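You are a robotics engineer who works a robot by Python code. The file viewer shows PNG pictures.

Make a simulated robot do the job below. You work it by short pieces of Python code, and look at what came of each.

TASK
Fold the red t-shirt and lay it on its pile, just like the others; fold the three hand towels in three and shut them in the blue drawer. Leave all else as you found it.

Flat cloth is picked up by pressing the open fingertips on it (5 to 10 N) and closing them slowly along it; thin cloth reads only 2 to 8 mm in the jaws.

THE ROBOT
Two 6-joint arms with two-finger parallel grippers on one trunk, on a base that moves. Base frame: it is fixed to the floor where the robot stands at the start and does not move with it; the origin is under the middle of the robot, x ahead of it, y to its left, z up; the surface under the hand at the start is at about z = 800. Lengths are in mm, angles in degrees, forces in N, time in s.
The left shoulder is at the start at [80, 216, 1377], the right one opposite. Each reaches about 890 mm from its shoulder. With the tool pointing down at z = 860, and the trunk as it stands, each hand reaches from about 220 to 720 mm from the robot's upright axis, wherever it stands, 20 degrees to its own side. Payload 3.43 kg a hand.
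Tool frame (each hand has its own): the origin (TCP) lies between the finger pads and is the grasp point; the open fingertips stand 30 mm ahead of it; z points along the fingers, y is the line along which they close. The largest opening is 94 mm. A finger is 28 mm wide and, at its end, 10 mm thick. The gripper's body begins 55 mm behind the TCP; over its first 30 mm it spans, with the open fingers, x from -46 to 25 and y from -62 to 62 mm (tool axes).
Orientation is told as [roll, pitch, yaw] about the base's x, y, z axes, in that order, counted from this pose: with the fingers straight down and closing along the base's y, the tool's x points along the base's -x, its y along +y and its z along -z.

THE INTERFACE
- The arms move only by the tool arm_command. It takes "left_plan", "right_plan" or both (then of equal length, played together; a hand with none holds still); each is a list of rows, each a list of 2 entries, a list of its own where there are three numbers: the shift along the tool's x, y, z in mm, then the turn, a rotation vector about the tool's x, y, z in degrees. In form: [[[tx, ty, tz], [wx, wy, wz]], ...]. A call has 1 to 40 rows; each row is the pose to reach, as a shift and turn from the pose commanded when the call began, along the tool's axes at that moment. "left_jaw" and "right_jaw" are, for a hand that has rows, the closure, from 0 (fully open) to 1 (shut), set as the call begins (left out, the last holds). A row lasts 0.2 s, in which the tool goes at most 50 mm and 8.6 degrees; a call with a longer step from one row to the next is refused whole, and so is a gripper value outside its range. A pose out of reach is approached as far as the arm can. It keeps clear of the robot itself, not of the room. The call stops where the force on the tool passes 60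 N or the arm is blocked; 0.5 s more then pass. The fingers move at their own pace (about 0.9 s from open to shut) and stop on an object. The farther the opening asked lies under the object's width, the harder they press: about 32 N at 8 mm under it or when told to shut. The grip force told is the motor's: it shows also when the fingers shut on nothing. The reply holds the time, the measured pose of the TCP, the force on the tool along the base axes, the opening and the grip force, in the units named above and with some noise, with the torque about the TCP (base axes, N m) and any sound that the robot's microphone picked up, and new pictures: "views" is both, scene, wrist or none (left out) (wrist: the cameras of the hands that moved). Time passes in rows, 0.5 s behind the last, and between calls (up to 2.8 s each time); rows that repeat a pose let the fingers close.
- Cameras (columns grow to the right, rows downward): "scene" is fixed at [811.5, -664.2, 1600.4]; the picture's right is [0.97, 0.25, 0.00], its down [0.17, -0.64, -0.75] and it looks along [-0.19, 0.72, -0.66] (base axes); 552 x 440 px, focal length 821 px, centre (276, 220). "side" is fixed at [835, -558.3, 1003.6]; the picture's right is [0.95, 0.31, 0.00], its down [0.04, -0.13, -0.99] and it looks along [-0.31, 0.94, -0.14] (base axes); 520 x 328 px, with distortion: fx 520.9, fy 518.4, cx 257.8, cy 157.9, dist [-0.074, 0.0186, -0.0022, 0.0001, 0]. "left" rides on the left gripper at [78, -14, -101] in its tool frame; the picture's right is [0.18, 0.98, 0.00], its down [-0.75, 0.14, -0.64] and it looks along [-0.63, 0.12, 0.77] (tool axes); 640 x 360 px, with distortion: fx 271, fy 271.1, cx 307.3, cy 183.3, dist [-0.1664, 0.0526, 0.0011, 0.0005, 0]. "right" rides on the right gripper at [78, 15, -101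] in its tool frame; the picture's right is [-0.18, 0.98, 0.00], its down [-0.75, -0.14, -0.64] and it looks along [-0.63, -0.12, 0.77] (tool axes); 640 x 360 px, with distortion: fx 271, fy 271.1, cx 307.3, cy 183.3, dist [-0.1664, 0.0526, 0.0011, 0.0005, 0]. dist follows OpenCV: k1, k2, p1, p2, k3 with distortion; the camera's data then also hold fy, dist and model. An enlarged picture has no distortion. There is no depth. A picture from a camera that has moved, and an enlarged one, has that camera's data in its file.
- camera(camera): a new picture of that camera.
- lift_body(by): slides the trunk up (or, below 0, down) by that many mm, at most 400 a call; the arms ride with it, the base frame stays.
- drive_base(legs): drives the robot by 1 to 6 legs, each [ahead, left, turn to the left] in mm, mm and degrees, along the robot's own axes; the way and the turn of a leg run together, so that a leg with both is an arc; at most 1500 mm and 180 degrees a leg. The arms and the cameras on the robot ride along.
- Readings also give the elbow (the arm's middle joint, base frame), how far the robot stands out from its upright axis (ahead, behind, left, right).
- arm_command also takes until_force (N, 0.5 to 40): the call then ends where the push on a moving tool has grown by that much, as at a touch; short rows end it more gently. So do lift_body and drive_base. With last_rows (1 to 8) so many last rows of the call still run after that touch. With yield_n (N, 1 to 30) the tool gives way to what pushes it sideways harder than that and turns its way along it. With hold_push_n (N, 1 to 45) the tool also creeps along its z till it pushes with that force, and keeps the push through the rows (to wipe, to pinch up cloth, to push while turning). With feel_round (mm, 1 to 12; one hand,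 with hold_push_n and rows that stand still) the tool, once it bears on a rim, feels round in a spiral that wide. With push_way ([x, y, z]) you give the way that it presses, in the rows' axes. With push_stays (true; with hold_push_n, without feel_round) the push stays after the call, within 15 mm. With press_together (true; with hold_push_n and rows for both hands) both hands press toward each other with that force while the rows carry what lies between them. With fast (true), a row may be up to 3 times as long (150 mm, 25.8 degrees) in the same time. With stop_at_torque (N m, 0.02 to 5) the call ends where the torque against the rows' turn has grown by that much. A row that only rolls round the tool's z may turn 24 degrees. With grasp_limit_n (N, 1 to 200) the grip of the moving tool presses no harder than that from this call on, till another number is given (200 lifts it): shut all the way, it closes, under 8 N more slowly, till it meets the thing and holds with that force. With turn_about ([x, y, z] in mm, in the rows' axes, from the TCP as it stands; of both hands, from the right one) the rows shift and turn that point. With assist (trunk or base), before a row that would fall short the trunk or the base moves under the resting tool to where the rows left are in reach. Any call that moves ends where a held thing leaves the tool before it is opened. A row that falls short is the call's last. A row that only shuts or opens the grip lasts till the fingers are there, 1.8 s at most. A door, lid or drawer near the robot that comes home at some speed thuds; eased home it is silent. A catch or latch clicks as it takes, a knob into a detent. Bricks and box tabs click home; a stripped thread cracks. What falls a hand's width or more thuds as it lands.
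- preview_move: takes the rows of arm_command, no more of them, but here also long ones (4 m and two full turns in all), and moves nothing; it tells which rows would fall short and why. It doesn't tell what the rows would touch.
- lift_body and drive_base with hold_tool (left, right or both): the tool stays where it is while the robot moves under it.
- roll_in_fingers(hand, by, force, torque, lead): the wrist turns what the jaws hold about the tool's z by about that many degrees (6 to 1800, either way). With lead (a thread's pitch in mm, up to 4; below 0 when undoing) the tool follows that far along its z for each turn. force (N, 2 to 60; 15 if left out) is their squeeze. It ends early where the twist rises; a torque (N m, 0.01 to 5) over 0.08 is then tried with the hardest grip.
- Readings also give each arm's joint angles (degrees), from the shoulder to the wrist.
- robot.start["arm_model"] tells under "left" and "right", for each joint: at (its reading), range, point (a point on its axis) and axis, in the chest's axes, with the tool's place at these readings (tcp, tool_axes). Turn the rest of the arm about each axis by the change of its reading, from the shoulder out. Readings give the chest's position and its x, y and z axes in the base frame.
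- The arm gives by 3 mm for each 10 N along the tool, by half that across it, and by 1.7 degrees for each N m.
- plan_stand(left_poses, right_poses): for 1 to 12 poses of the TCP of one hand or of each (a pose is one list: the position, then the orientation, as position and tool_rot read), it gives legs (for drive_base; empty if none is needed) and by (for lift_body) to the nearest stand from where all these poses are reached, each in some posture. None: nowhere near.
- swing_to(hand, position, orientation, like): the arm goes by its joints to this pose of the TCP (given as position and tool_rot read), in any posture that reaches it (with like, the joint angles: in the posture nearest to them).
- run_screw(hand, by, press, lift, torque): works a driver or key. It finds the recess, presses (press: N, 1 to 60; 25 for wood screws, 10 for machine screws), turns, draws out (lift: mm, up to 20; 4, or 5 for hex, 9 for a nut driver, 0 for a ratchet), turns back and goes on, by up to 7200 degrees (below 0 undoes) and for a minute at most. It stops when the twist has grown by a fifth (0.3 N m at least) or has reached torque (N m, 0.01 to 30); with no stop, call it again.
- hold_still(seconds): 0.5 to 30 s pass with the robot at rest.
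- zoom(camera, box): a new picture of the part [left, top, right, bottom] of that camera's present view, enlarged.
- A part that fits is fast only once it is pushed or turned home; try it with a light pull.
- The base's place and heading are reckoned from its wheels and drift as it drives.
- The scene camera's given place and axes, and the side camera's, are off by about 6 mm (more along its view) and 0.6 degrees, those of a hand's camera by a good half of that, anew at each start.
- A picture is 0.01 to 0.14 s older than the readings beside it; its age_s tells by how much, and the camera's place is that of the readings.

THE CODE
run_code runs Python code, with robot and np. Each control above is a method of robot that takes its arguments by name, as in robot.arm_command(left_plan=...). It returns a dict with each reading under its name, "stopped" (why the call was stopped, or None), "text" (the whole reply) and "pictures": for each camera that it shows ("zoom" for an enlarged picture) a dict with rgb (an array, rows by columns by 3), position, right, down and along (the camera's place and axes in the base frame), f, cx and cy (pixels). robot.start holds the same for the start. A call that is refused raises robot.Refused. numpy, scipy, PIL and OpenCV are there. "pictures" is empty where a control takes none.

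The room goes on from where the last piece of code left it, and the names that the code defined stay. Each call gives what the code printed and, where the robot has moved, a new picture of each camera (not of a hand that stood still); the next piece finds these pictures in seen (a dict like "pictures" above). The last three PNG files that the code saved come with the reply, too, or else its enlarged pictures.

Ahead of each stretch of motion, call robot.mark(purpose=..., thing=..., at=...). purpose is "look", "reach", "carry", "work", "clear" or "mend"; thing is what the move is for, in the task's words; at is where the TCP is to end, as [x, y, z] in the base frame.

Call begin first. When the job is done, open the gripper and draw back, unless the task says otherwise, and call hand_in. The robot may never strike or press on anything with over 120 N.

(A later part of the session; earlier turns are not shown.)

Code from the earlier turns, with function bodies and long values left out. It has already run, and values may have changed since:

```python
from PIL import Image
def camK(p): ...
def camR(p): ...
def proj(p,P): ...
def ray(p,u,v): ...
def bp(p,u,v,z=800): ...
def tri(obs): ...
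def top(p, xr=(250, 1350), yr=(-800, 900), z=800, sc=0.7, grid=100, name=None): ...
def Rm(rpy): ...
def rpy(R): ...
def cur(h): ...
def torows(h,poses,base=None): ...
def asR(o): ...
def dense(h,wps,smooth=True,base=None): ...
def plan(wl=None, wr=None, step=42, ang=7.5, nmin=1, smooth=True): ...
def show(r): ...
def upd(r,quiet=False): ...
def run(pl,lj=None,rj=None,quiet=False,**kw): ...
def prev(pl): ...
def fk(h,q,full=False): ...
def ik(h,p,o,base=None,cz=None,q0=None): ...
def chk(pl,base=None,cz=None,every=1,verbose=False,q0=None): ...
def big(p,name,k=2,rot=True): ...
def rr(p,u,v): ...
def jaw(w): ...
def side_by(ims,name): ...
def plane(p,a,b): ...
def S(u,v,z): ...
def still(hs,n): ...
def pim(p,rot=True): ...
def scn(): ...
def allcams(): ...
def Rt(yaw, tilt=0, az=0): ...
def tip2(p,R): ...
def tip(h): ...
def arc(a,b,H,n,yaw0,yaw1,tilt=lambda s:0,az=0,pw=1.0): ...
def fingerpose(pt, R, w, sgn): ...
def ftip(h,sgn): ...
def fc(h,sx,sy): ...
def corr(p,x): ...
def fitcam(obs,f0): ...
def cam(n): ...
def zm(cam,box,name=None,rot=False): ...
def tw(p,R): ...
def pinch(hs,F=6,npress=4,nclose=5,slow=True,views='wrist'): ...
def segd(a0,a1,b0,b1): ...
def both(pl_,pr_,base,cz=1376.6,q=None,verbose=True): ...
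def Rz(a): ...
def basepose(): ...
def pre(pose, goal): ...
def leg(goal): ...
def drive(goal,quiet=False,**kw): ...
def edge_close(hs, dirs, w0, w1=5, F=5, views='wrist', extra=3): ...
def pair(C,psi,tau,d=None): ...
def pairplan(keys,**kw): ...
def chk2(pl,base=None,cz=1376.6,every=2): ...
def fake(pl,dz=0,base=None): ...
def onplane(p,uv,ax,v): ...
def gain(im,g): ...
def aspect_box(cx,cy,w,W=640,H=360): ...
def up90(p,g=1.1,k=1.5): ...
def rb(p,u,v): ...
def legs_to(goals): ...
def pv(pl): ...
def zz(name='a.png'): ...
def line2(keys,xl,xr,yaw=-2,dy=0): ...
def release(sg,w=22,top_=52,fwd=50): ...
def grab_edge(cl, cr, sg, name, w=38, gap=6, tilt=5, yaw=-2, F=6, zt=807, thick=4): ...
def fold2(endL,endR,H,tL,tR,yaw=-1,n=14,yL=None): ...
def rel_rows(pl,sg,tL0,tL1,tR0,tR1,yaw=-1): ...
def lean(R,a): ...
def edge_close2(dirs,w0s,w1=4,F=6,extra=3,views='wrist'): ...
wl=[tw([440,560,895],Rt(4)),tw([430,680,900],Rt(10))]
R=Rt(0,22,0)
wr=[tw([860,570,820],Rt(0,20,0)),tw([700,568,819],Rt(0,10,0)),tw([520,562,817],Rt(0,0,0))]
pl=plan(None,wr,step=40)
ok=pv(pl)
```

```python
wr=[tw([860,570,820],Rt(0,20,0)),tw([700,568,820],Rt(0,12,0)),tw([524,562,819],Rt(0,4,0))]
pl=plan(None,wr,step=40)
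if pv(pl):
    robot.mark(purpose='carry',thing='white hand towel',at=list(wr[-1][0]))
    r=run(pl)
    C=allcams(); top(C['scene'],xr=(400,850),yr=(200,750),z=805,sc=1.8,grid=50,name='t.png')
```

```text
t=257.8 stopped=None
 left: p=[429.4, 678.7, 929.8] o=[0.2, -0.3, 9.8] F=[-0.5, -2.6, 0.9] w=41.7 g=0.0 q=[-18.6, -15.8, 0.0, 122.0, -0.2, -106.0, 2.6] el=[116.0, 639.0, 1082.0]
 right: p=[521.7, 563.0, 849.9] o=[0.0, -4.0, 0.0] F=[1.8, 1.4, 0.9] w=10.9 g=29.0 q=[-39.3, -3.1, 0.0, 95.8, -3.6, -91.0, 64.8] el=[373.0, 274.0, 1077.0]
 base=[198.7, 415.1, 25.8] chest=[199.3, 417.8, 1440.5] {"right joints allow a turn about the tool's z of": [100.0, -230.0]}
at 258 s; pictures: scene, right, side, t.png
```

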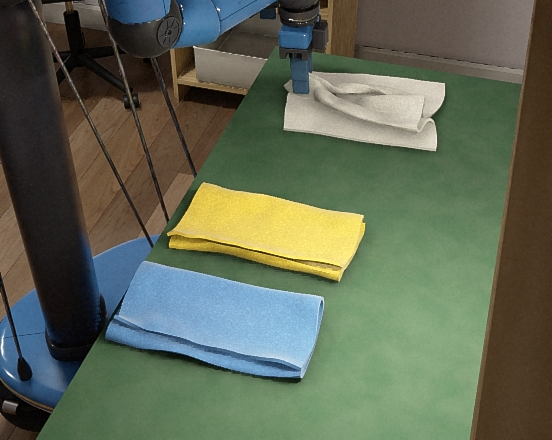

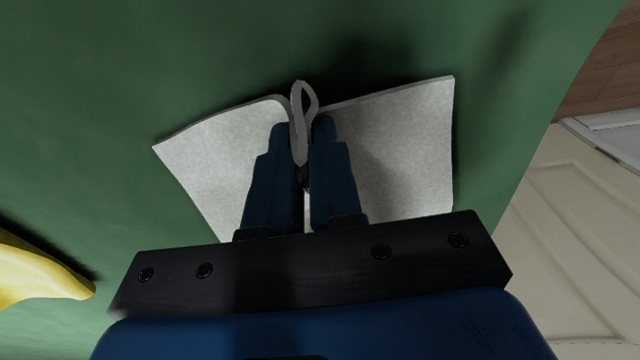

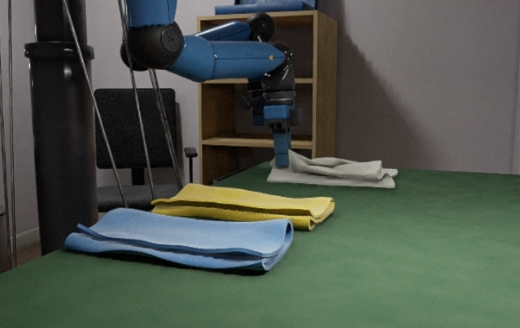

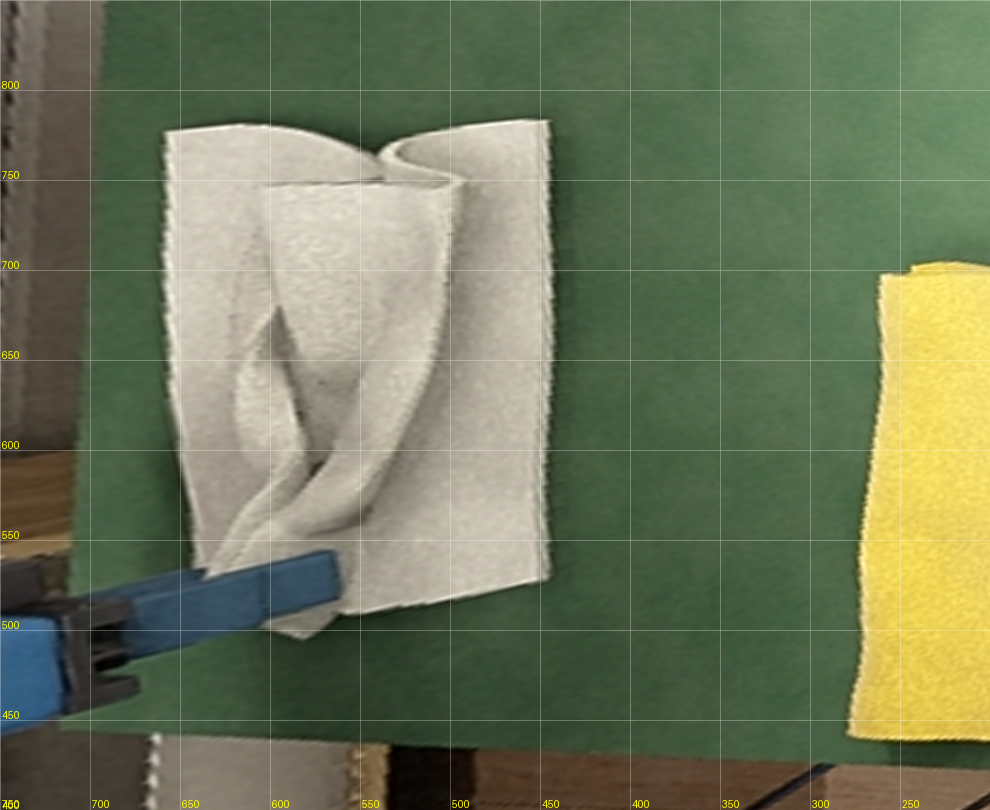

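```python
Rg=Rt(-1,5,89)
wl=[tw([430,679,900],Rt(10)),tw([431,672,899],Rt(9)),tw([450,585,890],Rt(4)),tw([535,452,862],Rg)]
wr=[tw([523,562,826],Rt(0,4,0)),tw([528,558,872],Rt(0,3,0)),tw([650,500,882],Rt(0)),tw([750,445,862],Rg)]
pl=plan(wl,wr,step=38)
pl={h:[cur(h)]+pl[h] for h in pl}
chk2(pl,cz=1440.4,every=1)
if pv(pl):
    robot.mark(purpose='reach',thing='white hand towel',at=list(wr[-1][0]))
    r=run(pl,rj=jaw(38),lj=jaw(38))
    C=allcams()
    a=top(C['left'],xr=(470,830),yr=(360,620),z=804,sc=2.2,grid=20)
    b=top(C['right'],xr=(470,830),yr=(360,620),z=804,sc=2.2,grid=20)
    side_by([a,b],'t.png'); zm('side',[300,130,430,212],'s.png')
```

```text
0 [429. 679. 930.] err 0 0 gap 116 [ -18.  -15.  122.   -0. -106.    2.] [-39.  -3.  95.  -4. -91.  65.]
1 [431. 677. 930.] err 0 0 gap 117 [ -18.  -15.  121.    0. -106.    2.] [-39.  -3. 102.  -3. -97.  64.]
2 [433. 661. 928.] err 0 0 gap 114 [ -22.  -15.  121.    0. -106.    4.] [ -34.   -2.  105.   -2. -102.   60.]
3 [437. 640. 926.] err 0 0 gap 119 [ -27.  -15.  120.    0. -106.    7.] [ -28.   -1.  105.   -1. -102.   54.]
4 [441. 619. 924.] err 0 0 gap 130 [ -31.  -14.  119.    0. -105.   11.] [ -22.    0.  103.   -1. -103.   48.]
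5 [447. 595. 921.] err 0 0 gap 144 [ -36.  -12.  118.    0. -105.   15.] [ -17.    2.  101.   -0. -103.   43.]
6 [458. 565. 917.] err 0 0 gap 154 [ -42.  -10.  114.   -1. -105.   19.] [ -11.    4.   98.    1. -102.   37.]
7 [474. 534. 911.] err 0 0 gap 155 [ -47.   -5.  109.   -2. -105.   23.] [  -7.    6.   96.    2. -101.   33.]
8 [493. 505. 905.] err 0 0 gap 147 [ -51.   -1.  103.   -3. -104.   26.] [ -3.   8.  93.   3. -99.  30.]
9 [514. 477. 899.] err 0 0 gap 120 [ -54.    4.   96.   -4. -102.   27.] [ -0.   9.  90.   4. -97.  27.]
10 [535. 449. 892.] err 0 0 gap 93 [ -56.   10.   88.   -4. -100.   29.] [  2.  10.  87.   5. -96.  25.]
10 [535. 449. 892.] err 0 0 gap 93 [ -56.   10.   88.   -4. -100.   29.] [  2.  10.  87.   5. -96.  25.]
t=261.2 stopped=None
 left: p=[535.8, 449.9, 893.1] o=[4.7, 0.2, -0.9] F=[0.2, -0.2, -1.0] w=37.7 g=0.1 q=[-56.6, 9.8, 0.0, 88.3, -4.0, -100.6, 29.4] el=[262.0, 597.0, 1090.0]
 right: p=[749.5, 442.0, 891.0] o=[5.1, 0.2, -1.4] F=[-1.0, -0.2, 1.3] w=37.7 g=0.0 q=[2.5, 9.9, 0.0, 87.6, 4.8, -95.6, 25.1] el=[456.0, 297.0, 1090.0]
 base=[198.7, 415.1, 25.8] chest=[199.2, 418.7, 1440.5] {"left joints allow a turn about the tool's z of": [200.0, -140.0], "right joints allow a turn about the tool's z of": [140.0, -190.0]}
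at 261 s; pictures: scene, right, left, side, t.png, s.png
```

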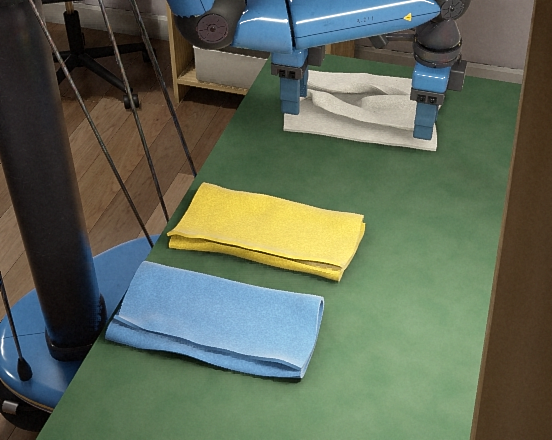

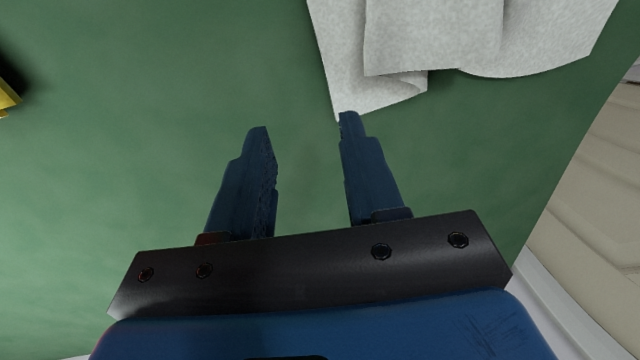

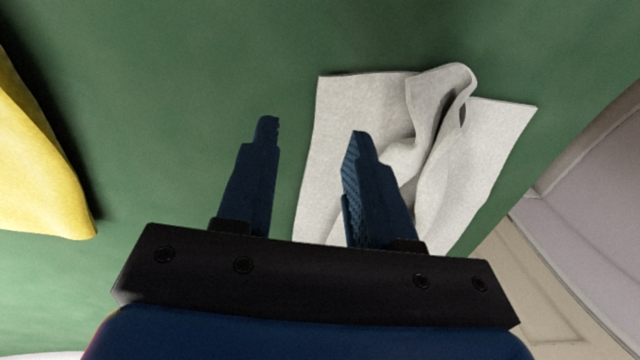

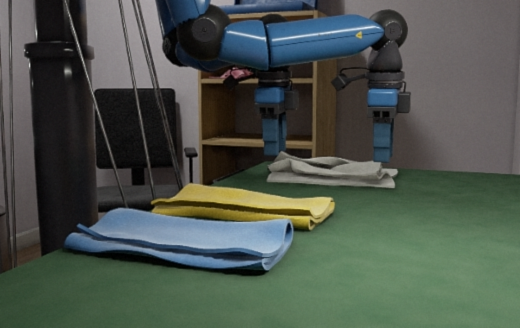

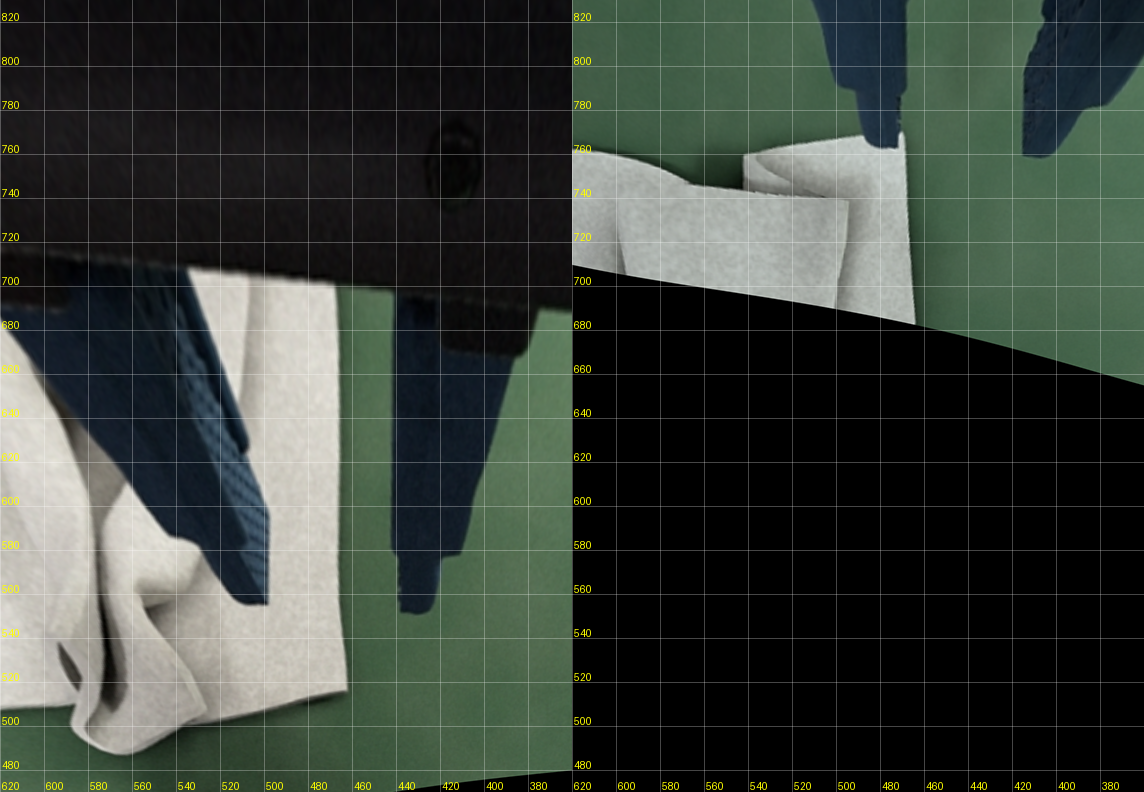

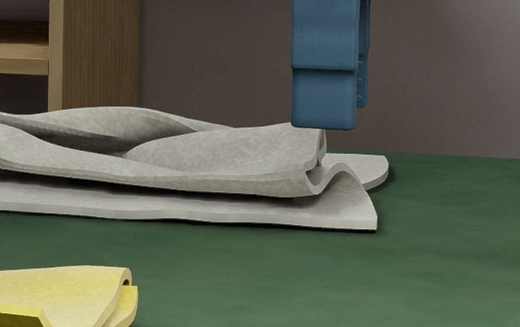

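```python
w=37.7; gap=6.5
RgL=Rt(0,5,90); RgR=Rt(1,5,91)
yl=464-gap+w/2; yr=468.5-gap+w/2-1
wl=[tw([535,yl-8,835],RgL),tw([535,yl-2,816],RgL),tw([535,yl,810],RgL),tw([535,yl,807],RgL)]
wr=[tw([753,yr-16,835],RgR),tw([753,yr-12,815],RgR),tw([753,yr-1,810],RgR),tw([753,yr,807],RgR)]
pl=plan(wl,wr,step=14)
if pv(pl):
    robot.mark(purpose='reach',thing='white hand towel',at=list(wr[-1][0]))
    run(pl,quiet=True)
    robot.mark(purpose='work',thing='pinch the white hand towel',at=[753,495,833])
    r=run(still(['left','right'],6),hold_push_n=6,views='wrist'); zz()
```

```text
t=264.1 stopped=None
 left: p=[534.9, 473.8, 832.4] o=[5.1, 0.0, 0.0] F=[0.6, -1.4, 3.7] w=37.7 g=0.0 q=[-53.8, 8.4, 0.0, 79.0, -4.4, -89.9, 28.3] el=[257.0, 605.0, 1088.0]
 right: p=[753.8, 477.2, 832.6] o=[5.0, -0.1, 1.3] F=[-2.7, 0.0, 6.3] w=37.7 g=0.0 q=[-1.6, 14.2, 0.0, 71.3, 4.5, -83.3, 25.5] el=[476.0, 316.0, 1098.0]
 base=[198.7, 415.1, 25.8] chest=[198.6, 417.9, 1440.5] {"left joints allow a turn about the tool's z of": [200.0, -140.0], "right joints allow a turn about the tool's z of": [140.0, -190.0]}
at 264 s; pictures: scene, right, left, side, a.png
```

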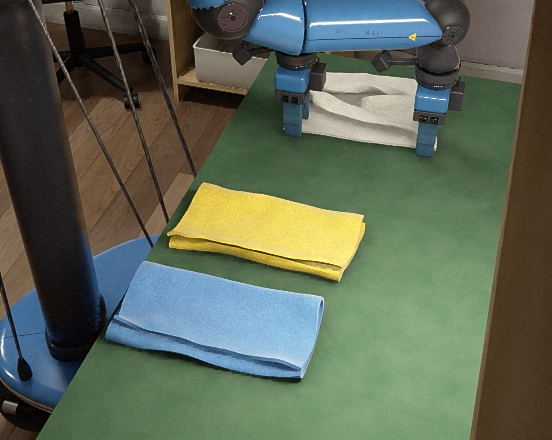

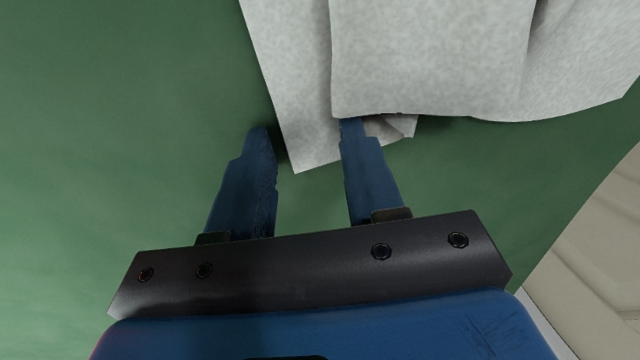

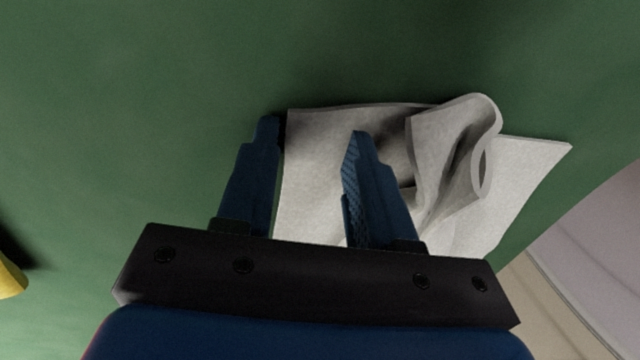

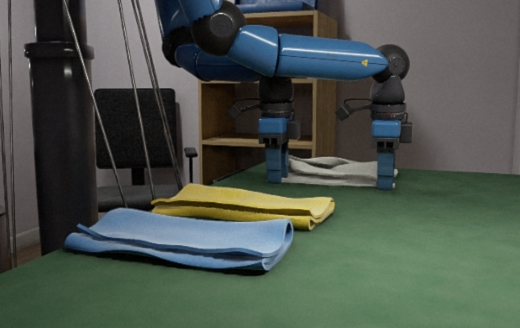

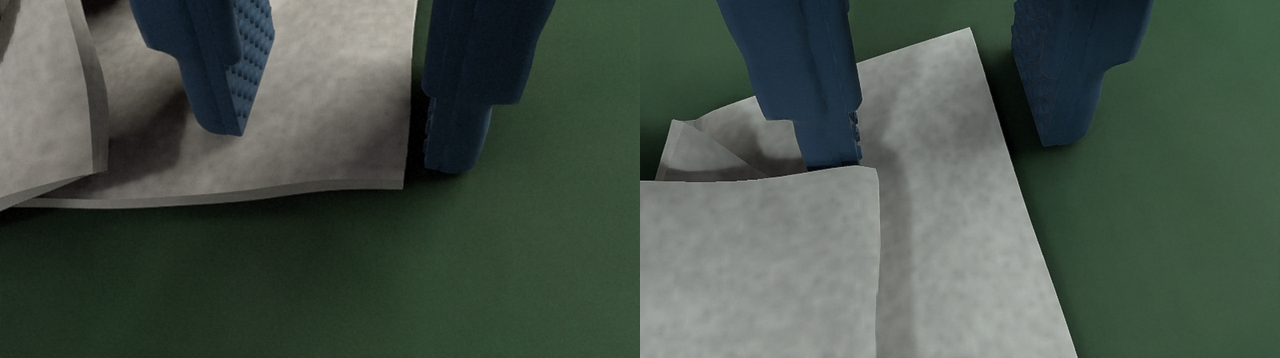

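```python
r=edge_close2({'left':cur('left')[1][:,1],'right':cur('right')[1][:,1]},{'left':38,'right':38})
zz()
```

```text
t=266.0 stopped=None
 left: p=[535.6, 492.7, 833.1] o=[5.6, -0.1, 0.3] F=[0.4, 2.3, 7.0] w=5.8 g=21.2 q=[-51.7, 7.2, 0.0, 80.7, -5.0, -90.3, 26.4] el=[252.0, 611.0, 1086.0]
 right: p=[752.8, 494.7, 833.2] o=[5.1, -0.1, 1.3] F=[-0.9, -0.8, 5.1] w=3.1 g=32.1 q=[-3.6, 15.4, 0.0, 69.6, 4.5, -82.7, 27.5] el=[480.0, 323.0, 1101.0]
 base=[198.8, 415.1, 25.8] chest=[198.5, 418.4, 1440.5] {"left joints allow a turn about the tool's z of": [190.0, -140.0], "right joints allow a turn about the tool's z of": [140.0, -200.0]}
at 266 s; pictures: scene, right, left, side, a.png
```

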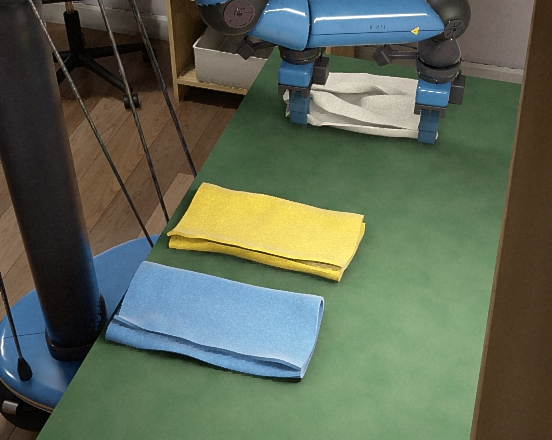

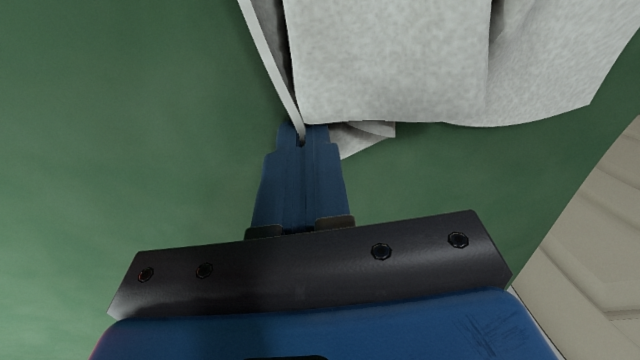

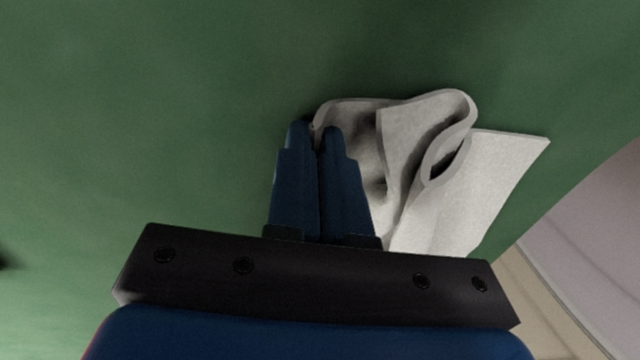

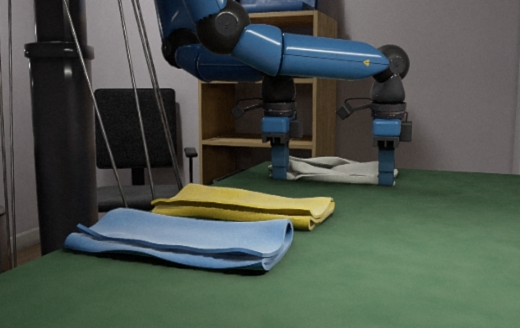

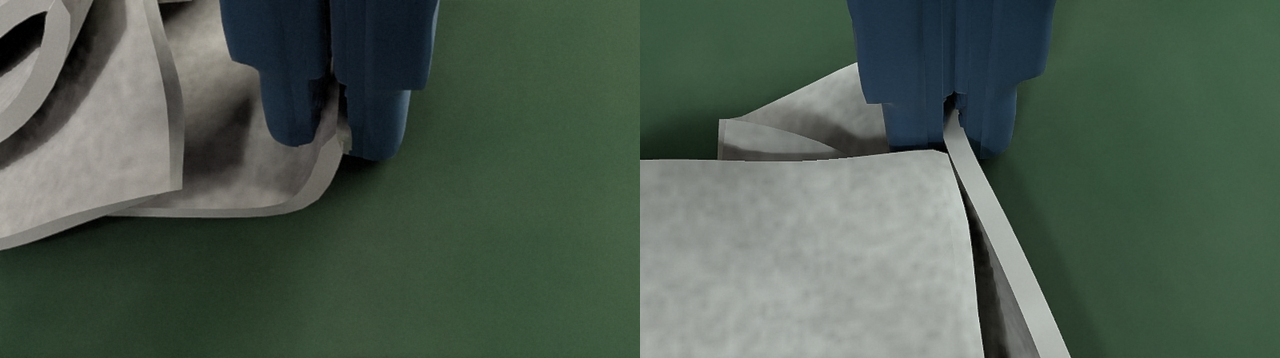

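```python
wl=[tw([530,488,850],Rt(0,4,90)),tw([504,468,932],Rt(-1))]
wr=[tw([746,489,850],Rt(0,4,90)),tw([719,465,932],Rt(-1))]
pl=plan(wl,wr,step=32)
if pv(pl):
    robot.mark(purpose='carry',thing='white hand towel',at=list(wr[-1][0]))
    r=run(pl)
    zz()
```

```text
t=267.6 stopped=None
 left: p=[503.8, 468.3, 959.3] o=[-0.3, 0.2, -1.2] F=[-1.1, -0.9, 1.0] w=5.3 g=19.9 q=[-54.3, 4.0, 0.0, 107.7, 0.4, -111.7, 27.6] el=[233.0, 617.0, 1082.0]
 right: p=[719.9, 464.7, 959.4] o=[0.0, 0.1, -1.2] F=[-0.3, 0.4, 1.9] w=2.7 g=31.6 q=[-4.5, 10.0, 0.0, 100.2, 0.0, -110.2, 31.4] el=[451.0, 308.0, 1090.0]
 base=[198.7, 415.1, 25.8] chest=[200.5, 418.2, 1440.4] {"left joints allow a turn about the tool's z of": [200.0, -50.0], "right joints allow a turn about the tool's z of": [140.0, -200.0]}
at 268 s; pictures: scene, right, left, side, a.png
```

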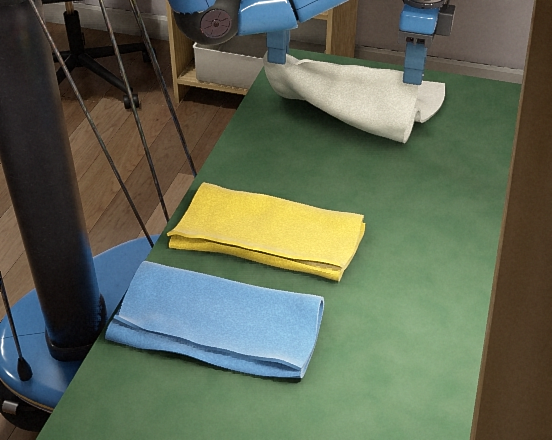

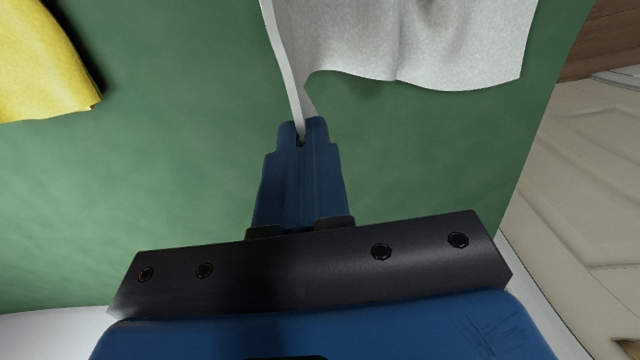

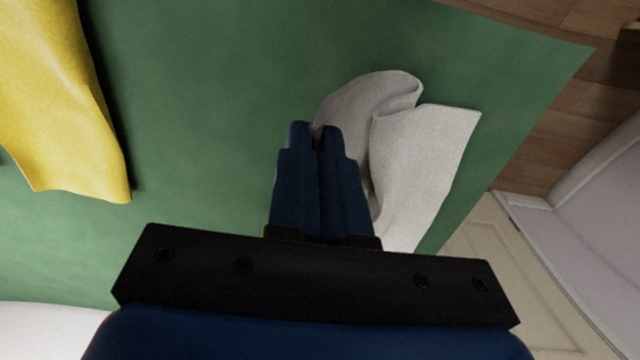

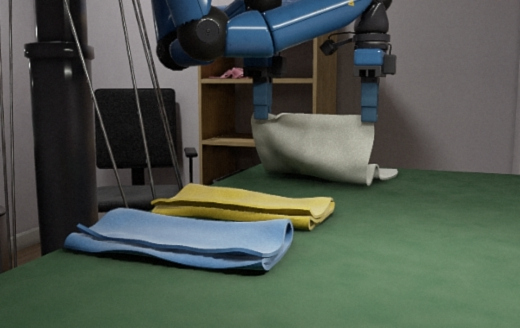

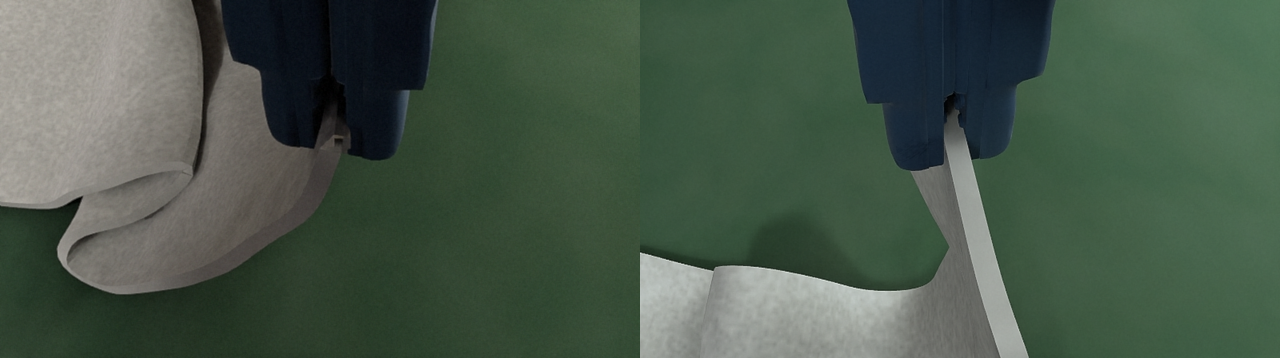

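```python
robot.mark(purpose='carry',thing='white hand towel',at=[720,258,960])
r=drive([199,204,25.6])
C=allcams()
a=top(C['left'],xr=(420,820),yr=(100,720),z=803,sc=1.5,grid=50)
b=top(C['scene'],xr=(420,820),yr=(100,720),z=803,sc=1.5,grid=50)
o=Image.new('RGB',(a.width,a.height*2)); o.paste(a,(0,0)); o.paste(b,(0,a.height)); o.save('t.png')
top(C['right'],xr=(420,820),yr=(100,720),z=803,sc=1.5,grid=50,name='u.png')
```

```text
t=270.4 stopped=None
 left: p=[501.6, 252.3, 958.8] o=[-0.2, 0.2, -1.6] F=[-1.9, 0.7, 0.8] w=5.3 g=19.6 q=[-54.4, 4.0, 0.0, 107.6, 0.4, -111.6, 27.7] el=[232.0, 405.0, 1082.0]
 right: p=[717.2, 247.8, 959.6] o=[0.1, 0.0, -1.6] F=[-0.3, 1.8, 0.9] w=2.7 g=32.3 q=[-4.6, 9.9, 0.0, 100.3, 0.0, -110.2, 31.4] el=[447.0, 94.0, 1090.0]
 base=[199.4, 205.6, 25.6] chest=[197.5, 204.3, 1440.4]
at 270 s; pictures: scene, right, left, side, t.png, u.png
```

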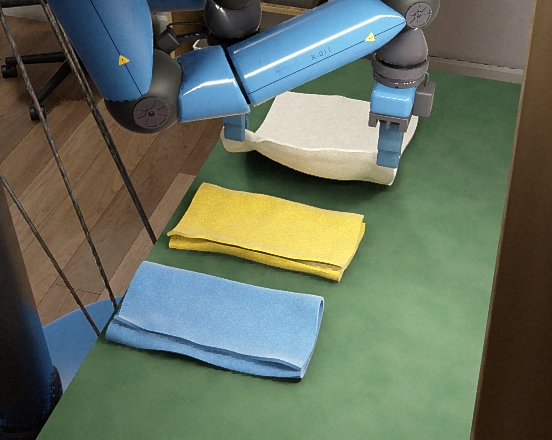

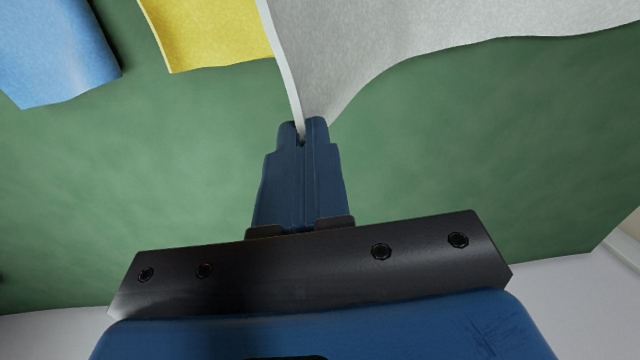

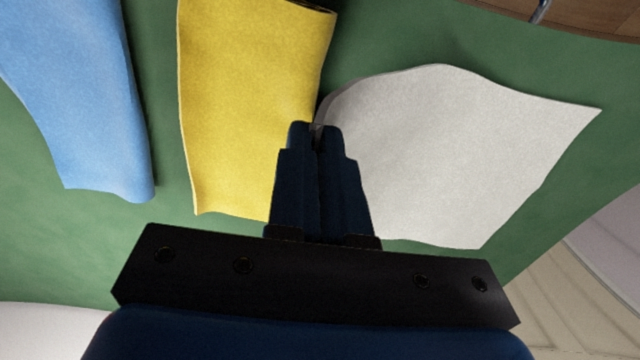

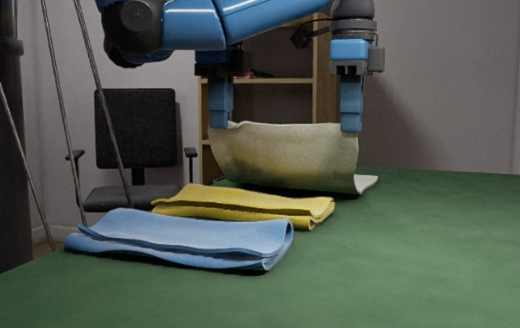

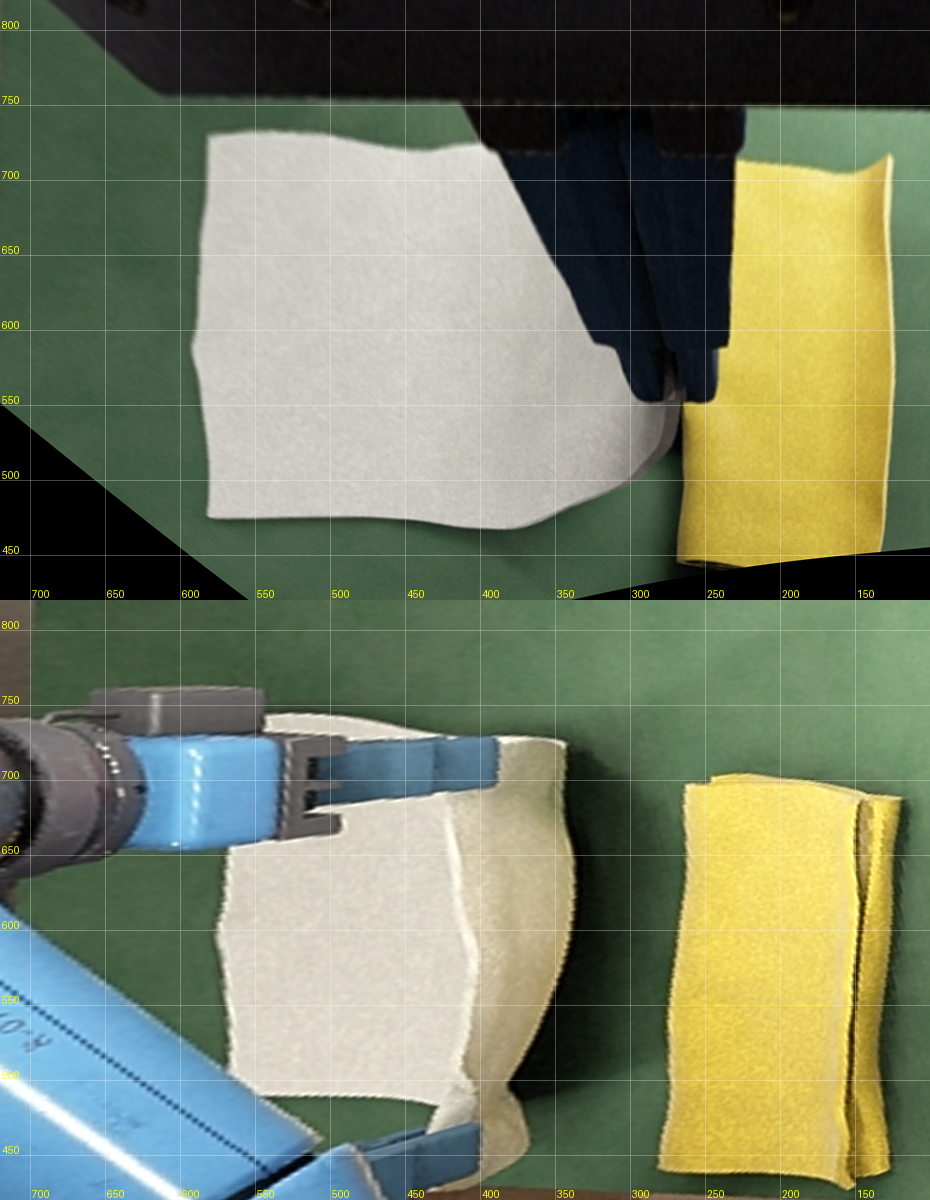

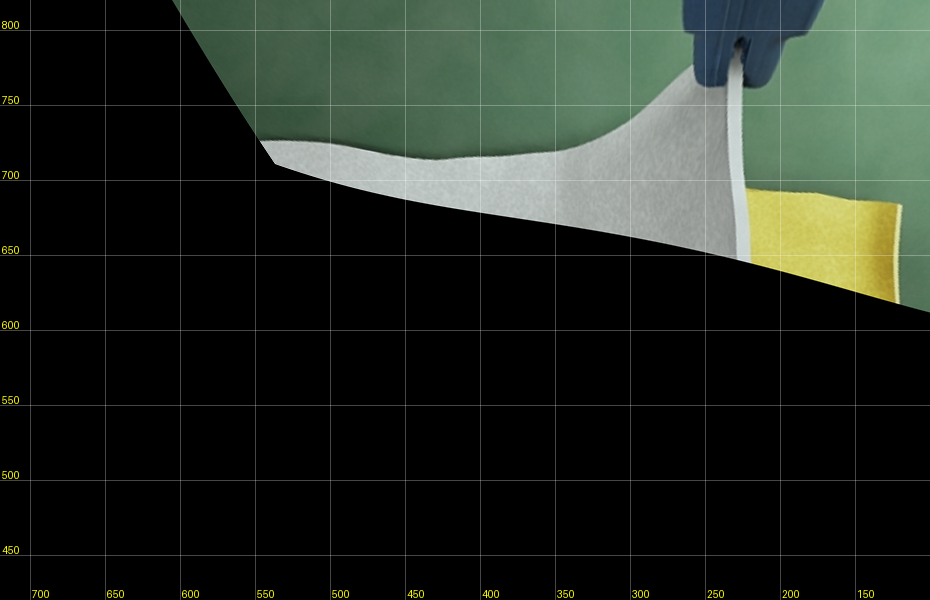

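```python
y0L,y0R=310,307
ks=[(-42,909),(8,904),(61,876),(96,838),(106,819)]
wl=[tw([x,y0L+y,z],Rt(-1)) for x,(y,z) in zip((500,498,497,497,497),ks)]; wr=[tw([x,y0R+y,z],Rt(-1)) for x,(y,z) in zip((715,712,711,710,710),ks)]
pl=plan(wl,wr,step=21)
if pv(pl):
    robot.mark(purpose='work',thing='fold the white hand towel',at=list(wr[-1][0]))
    r=run(pl)
    C=allcams(); top(C['scene'],xr=(420,820),yr=(100,720),z=808,sc=1.5,grid=50,name='t.png'); zz()
    top(C['left'],xr=(420,820),yr=(100,720),z=806,sc=1.5,grid=50,name='u.png')
```

```text
t=273.1 stopped=None
 left: p=[496.5, 417.1, 848.7] o=[-0.1, -0.2, -1.0] F=[-0.5, -1.5, 1.0] w=5.3 g=19.5 q=[-28.5, -5.9, 0.0, 98.6, 0.1, -92.4, 2.2] el=[177.0, 435.0, 1076.0]
 right: p=[710.0, 414.9, 849.3] o=[0.1, 0.0, -1.1] F=[-1.0, 1.2, 1.7] w=2.7 g=32.3 q=[-21.4, 27.0, 0.0, 55.1, 0.1, -82.0, 47.7] el=[497.0, 189.0, 1134.9]
 base=[199.4, 205.8, 25.6] chest=[197.7, 206.5, 1440.5] {"left joints allow a turn about the tool's z of": [170.0, -170.0], "right joints allow a turn about the tool's z of": [120.0, -220.0]}
at 273 s; pictures: scene, right, left, side, t.png, a.png, u.png
```

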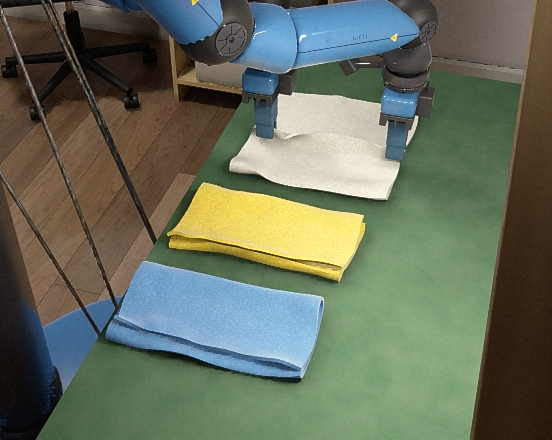

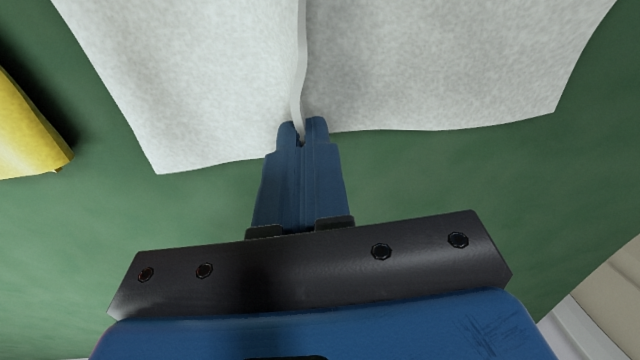

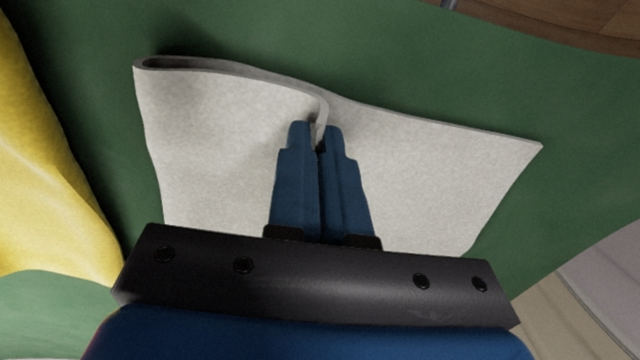

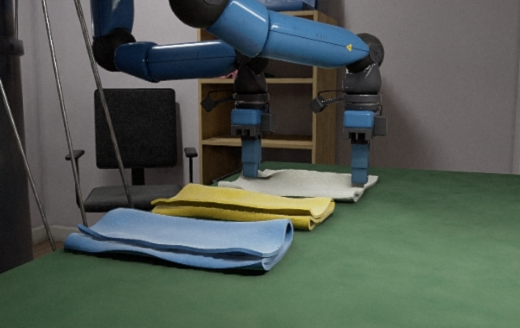

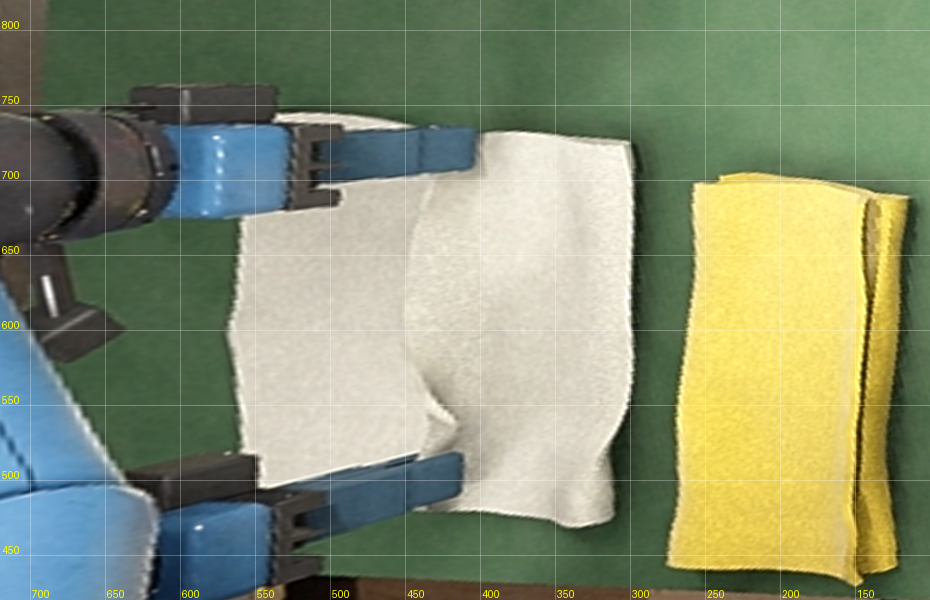

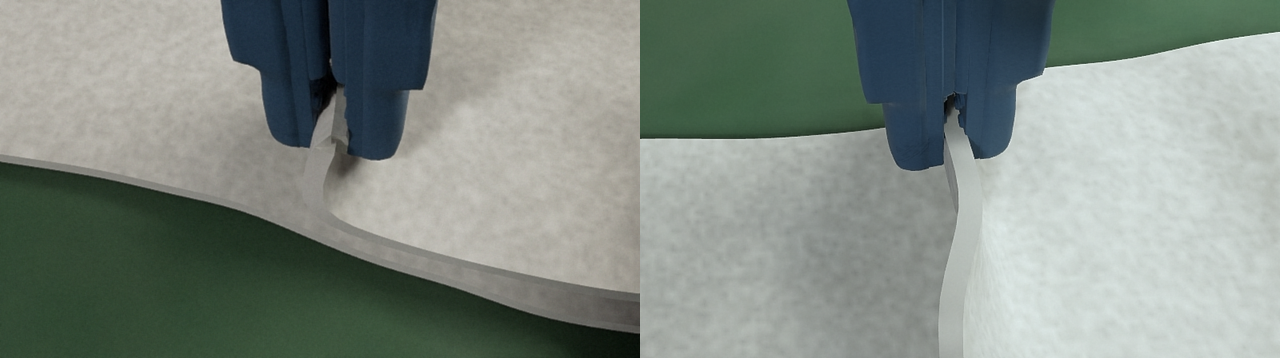

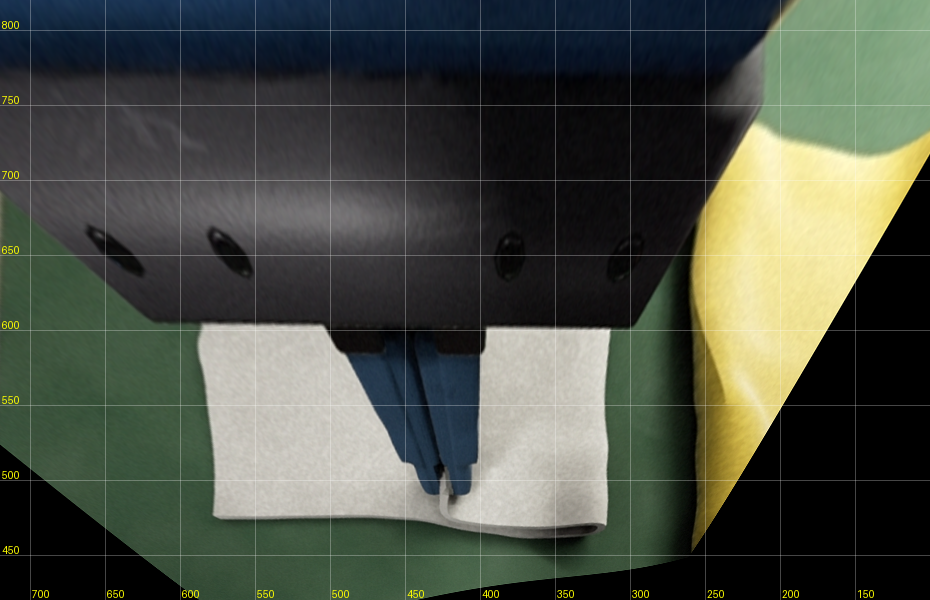

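```python
pl={}
for h in('left','right'):
    t=tip(h); R=cur(h)[1]
    pl[h]=[tw(t+[0,a,b],R) for a,b in ((1,0),(4,0),(16,-1),(30,-1),(41,3),(48,18),(50,36),(50,52))]
if pv(pl):
    robot.mark(purpose='clear',thing='white hand towel',at=list(pl['right'][-1][0]))
    r=run(pl,lj=jaw(28),rj=jaw(28),quiet=True)
    robot.mark(purpose='reach',thing='free end of the white hand towel',at=[710,590,901])
    r=drive([199,330,25.6])
    C=allcams()
    a=top(C['left'],xr=(420,780),yr=(380,700),z=804,sc=2,grid=20)
    b=top(C['right'],xr=(420,780),yr=(380,700),z=804,sc=2,grid=20)
    side_by([a,b],'t.png')
    top(C['scene'],xr=(420,820),yr=(100,720),z=808,sc=1.5,grid=50,name='u.png')
```

```text
t=277.6 stopped=None
 left: p=[498.9, 592.4, 899.9] o=[-0.2, -0.1, -1.1] F=[0.3, -0.3, 0.4] w=28.2 g=0.0 q=[-19.6, -5.5, 0.0, 107.4, 0.1, -101.8, -6.6] el=[181.0, 561.0, 1076.0]
 right: p=[711.3, 590.4, 900.2] o=[-0.2, 0.0, -1.1] F=[-0.5, 0.4, 2.0] w=27.9 g=0.0 q=[-25.1, 33.3, 0.0, 54.1, -0.1, -87.4, 51.4] el=[509.0, 347.0, 1158.0]
 base=[198.1, 332.4, 25.2] chest=[198.7, 333.5, 1440.4]
at 278 s; pictures: scene, right, left, side, t.png, u.png
```

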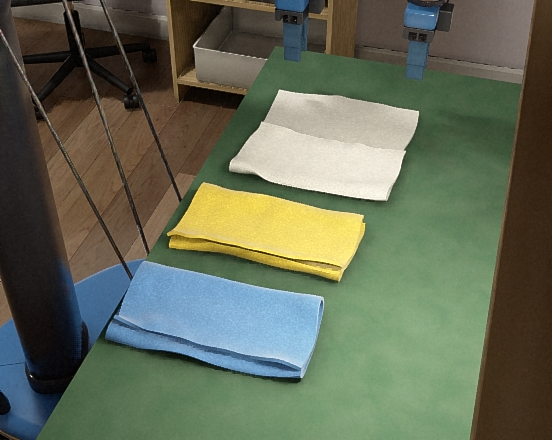

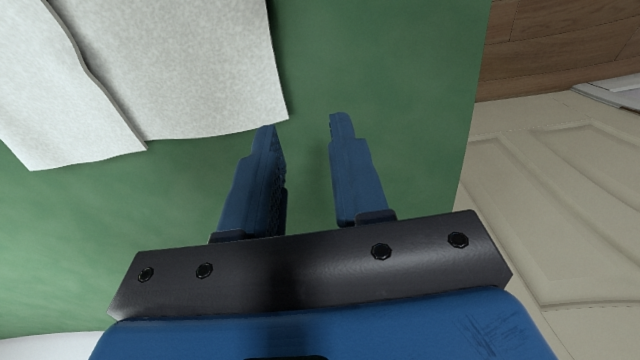

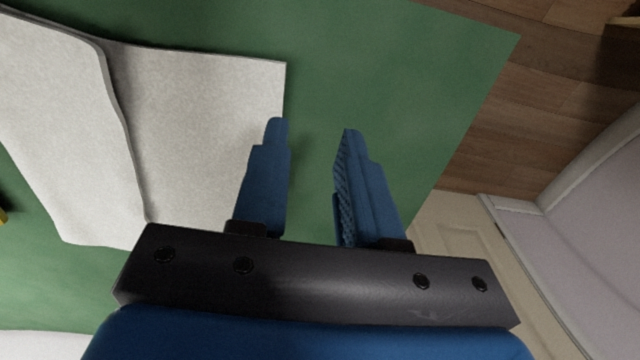

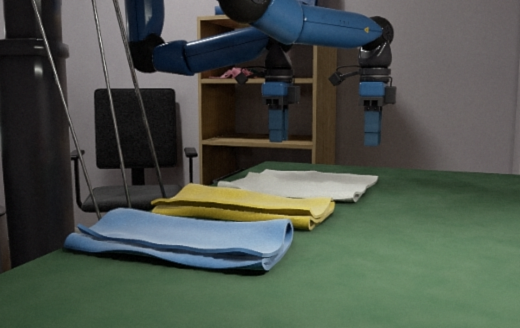

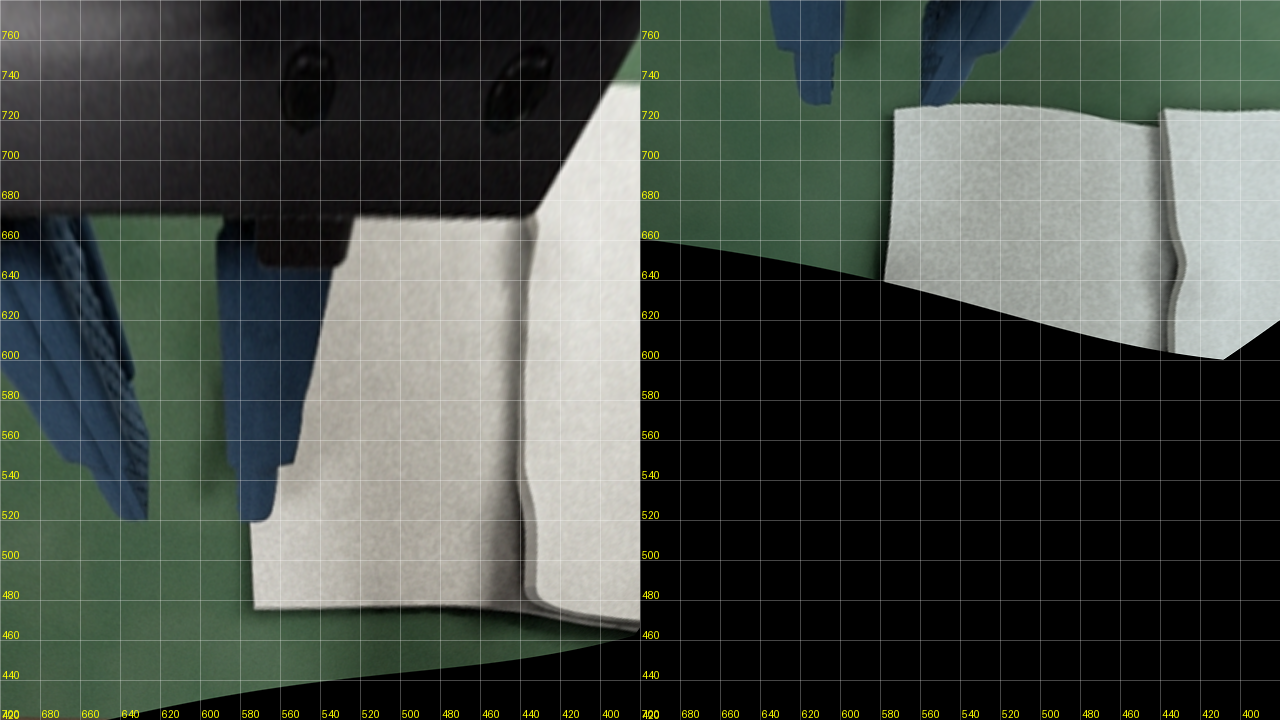

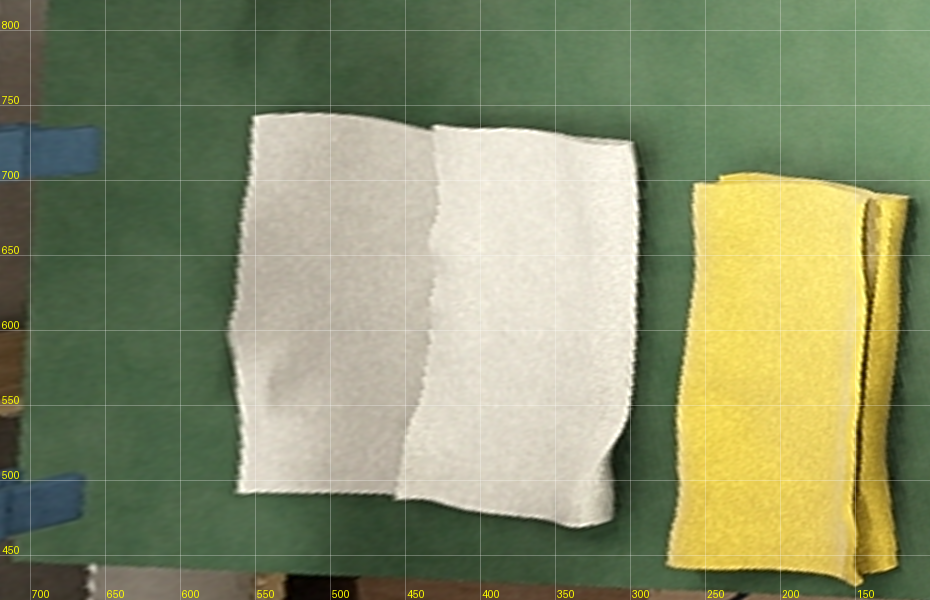

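```python
r=grab_edge([499,573.5],[704,574],+1,'white hand towel',w=38,gap=6,yaw=0)
```

```text
[498.8, 562.0, 832.4] [-0.2, -1.0, 2.9] [703.6, 560.9, 832.5] [-1.7, 1.7, 3.9]
t=283.2 stopped=None
 left: p=[499.3, 544.4, 833.3] o=[-5.0, -0.2, 0.1] F=[-1.5, 2.4, 5.5] w=3.7 g=31.7 q=[-24.6, -5.4, 0.0, 95.1, 5.0, -89.5, -0.5] el=[182.0, 560.0, 1076.0]
 right: p=[703.3, 542.6, 833.2] o=[-5.1, -0.2, -0.1] F=[0.1, -0.4, 3.1] w=4.9 g=21.1 q=[-23.8, 31.3, 0.0, 44.6, -3.5, -79.7, 49.8] el=[507.0, 336.0, 1150.0]
 base=[199.7, 330.6, 25.2] chest=[197.7, 330.1, 1440.5] {"left joints allow a turn about the tool's z of": [170.0, -170.0], "right joints allow a turn about the tool's z of": [120.0, -220.0]}
at 283 s; pictures: scene, right, left, side, a.png
```

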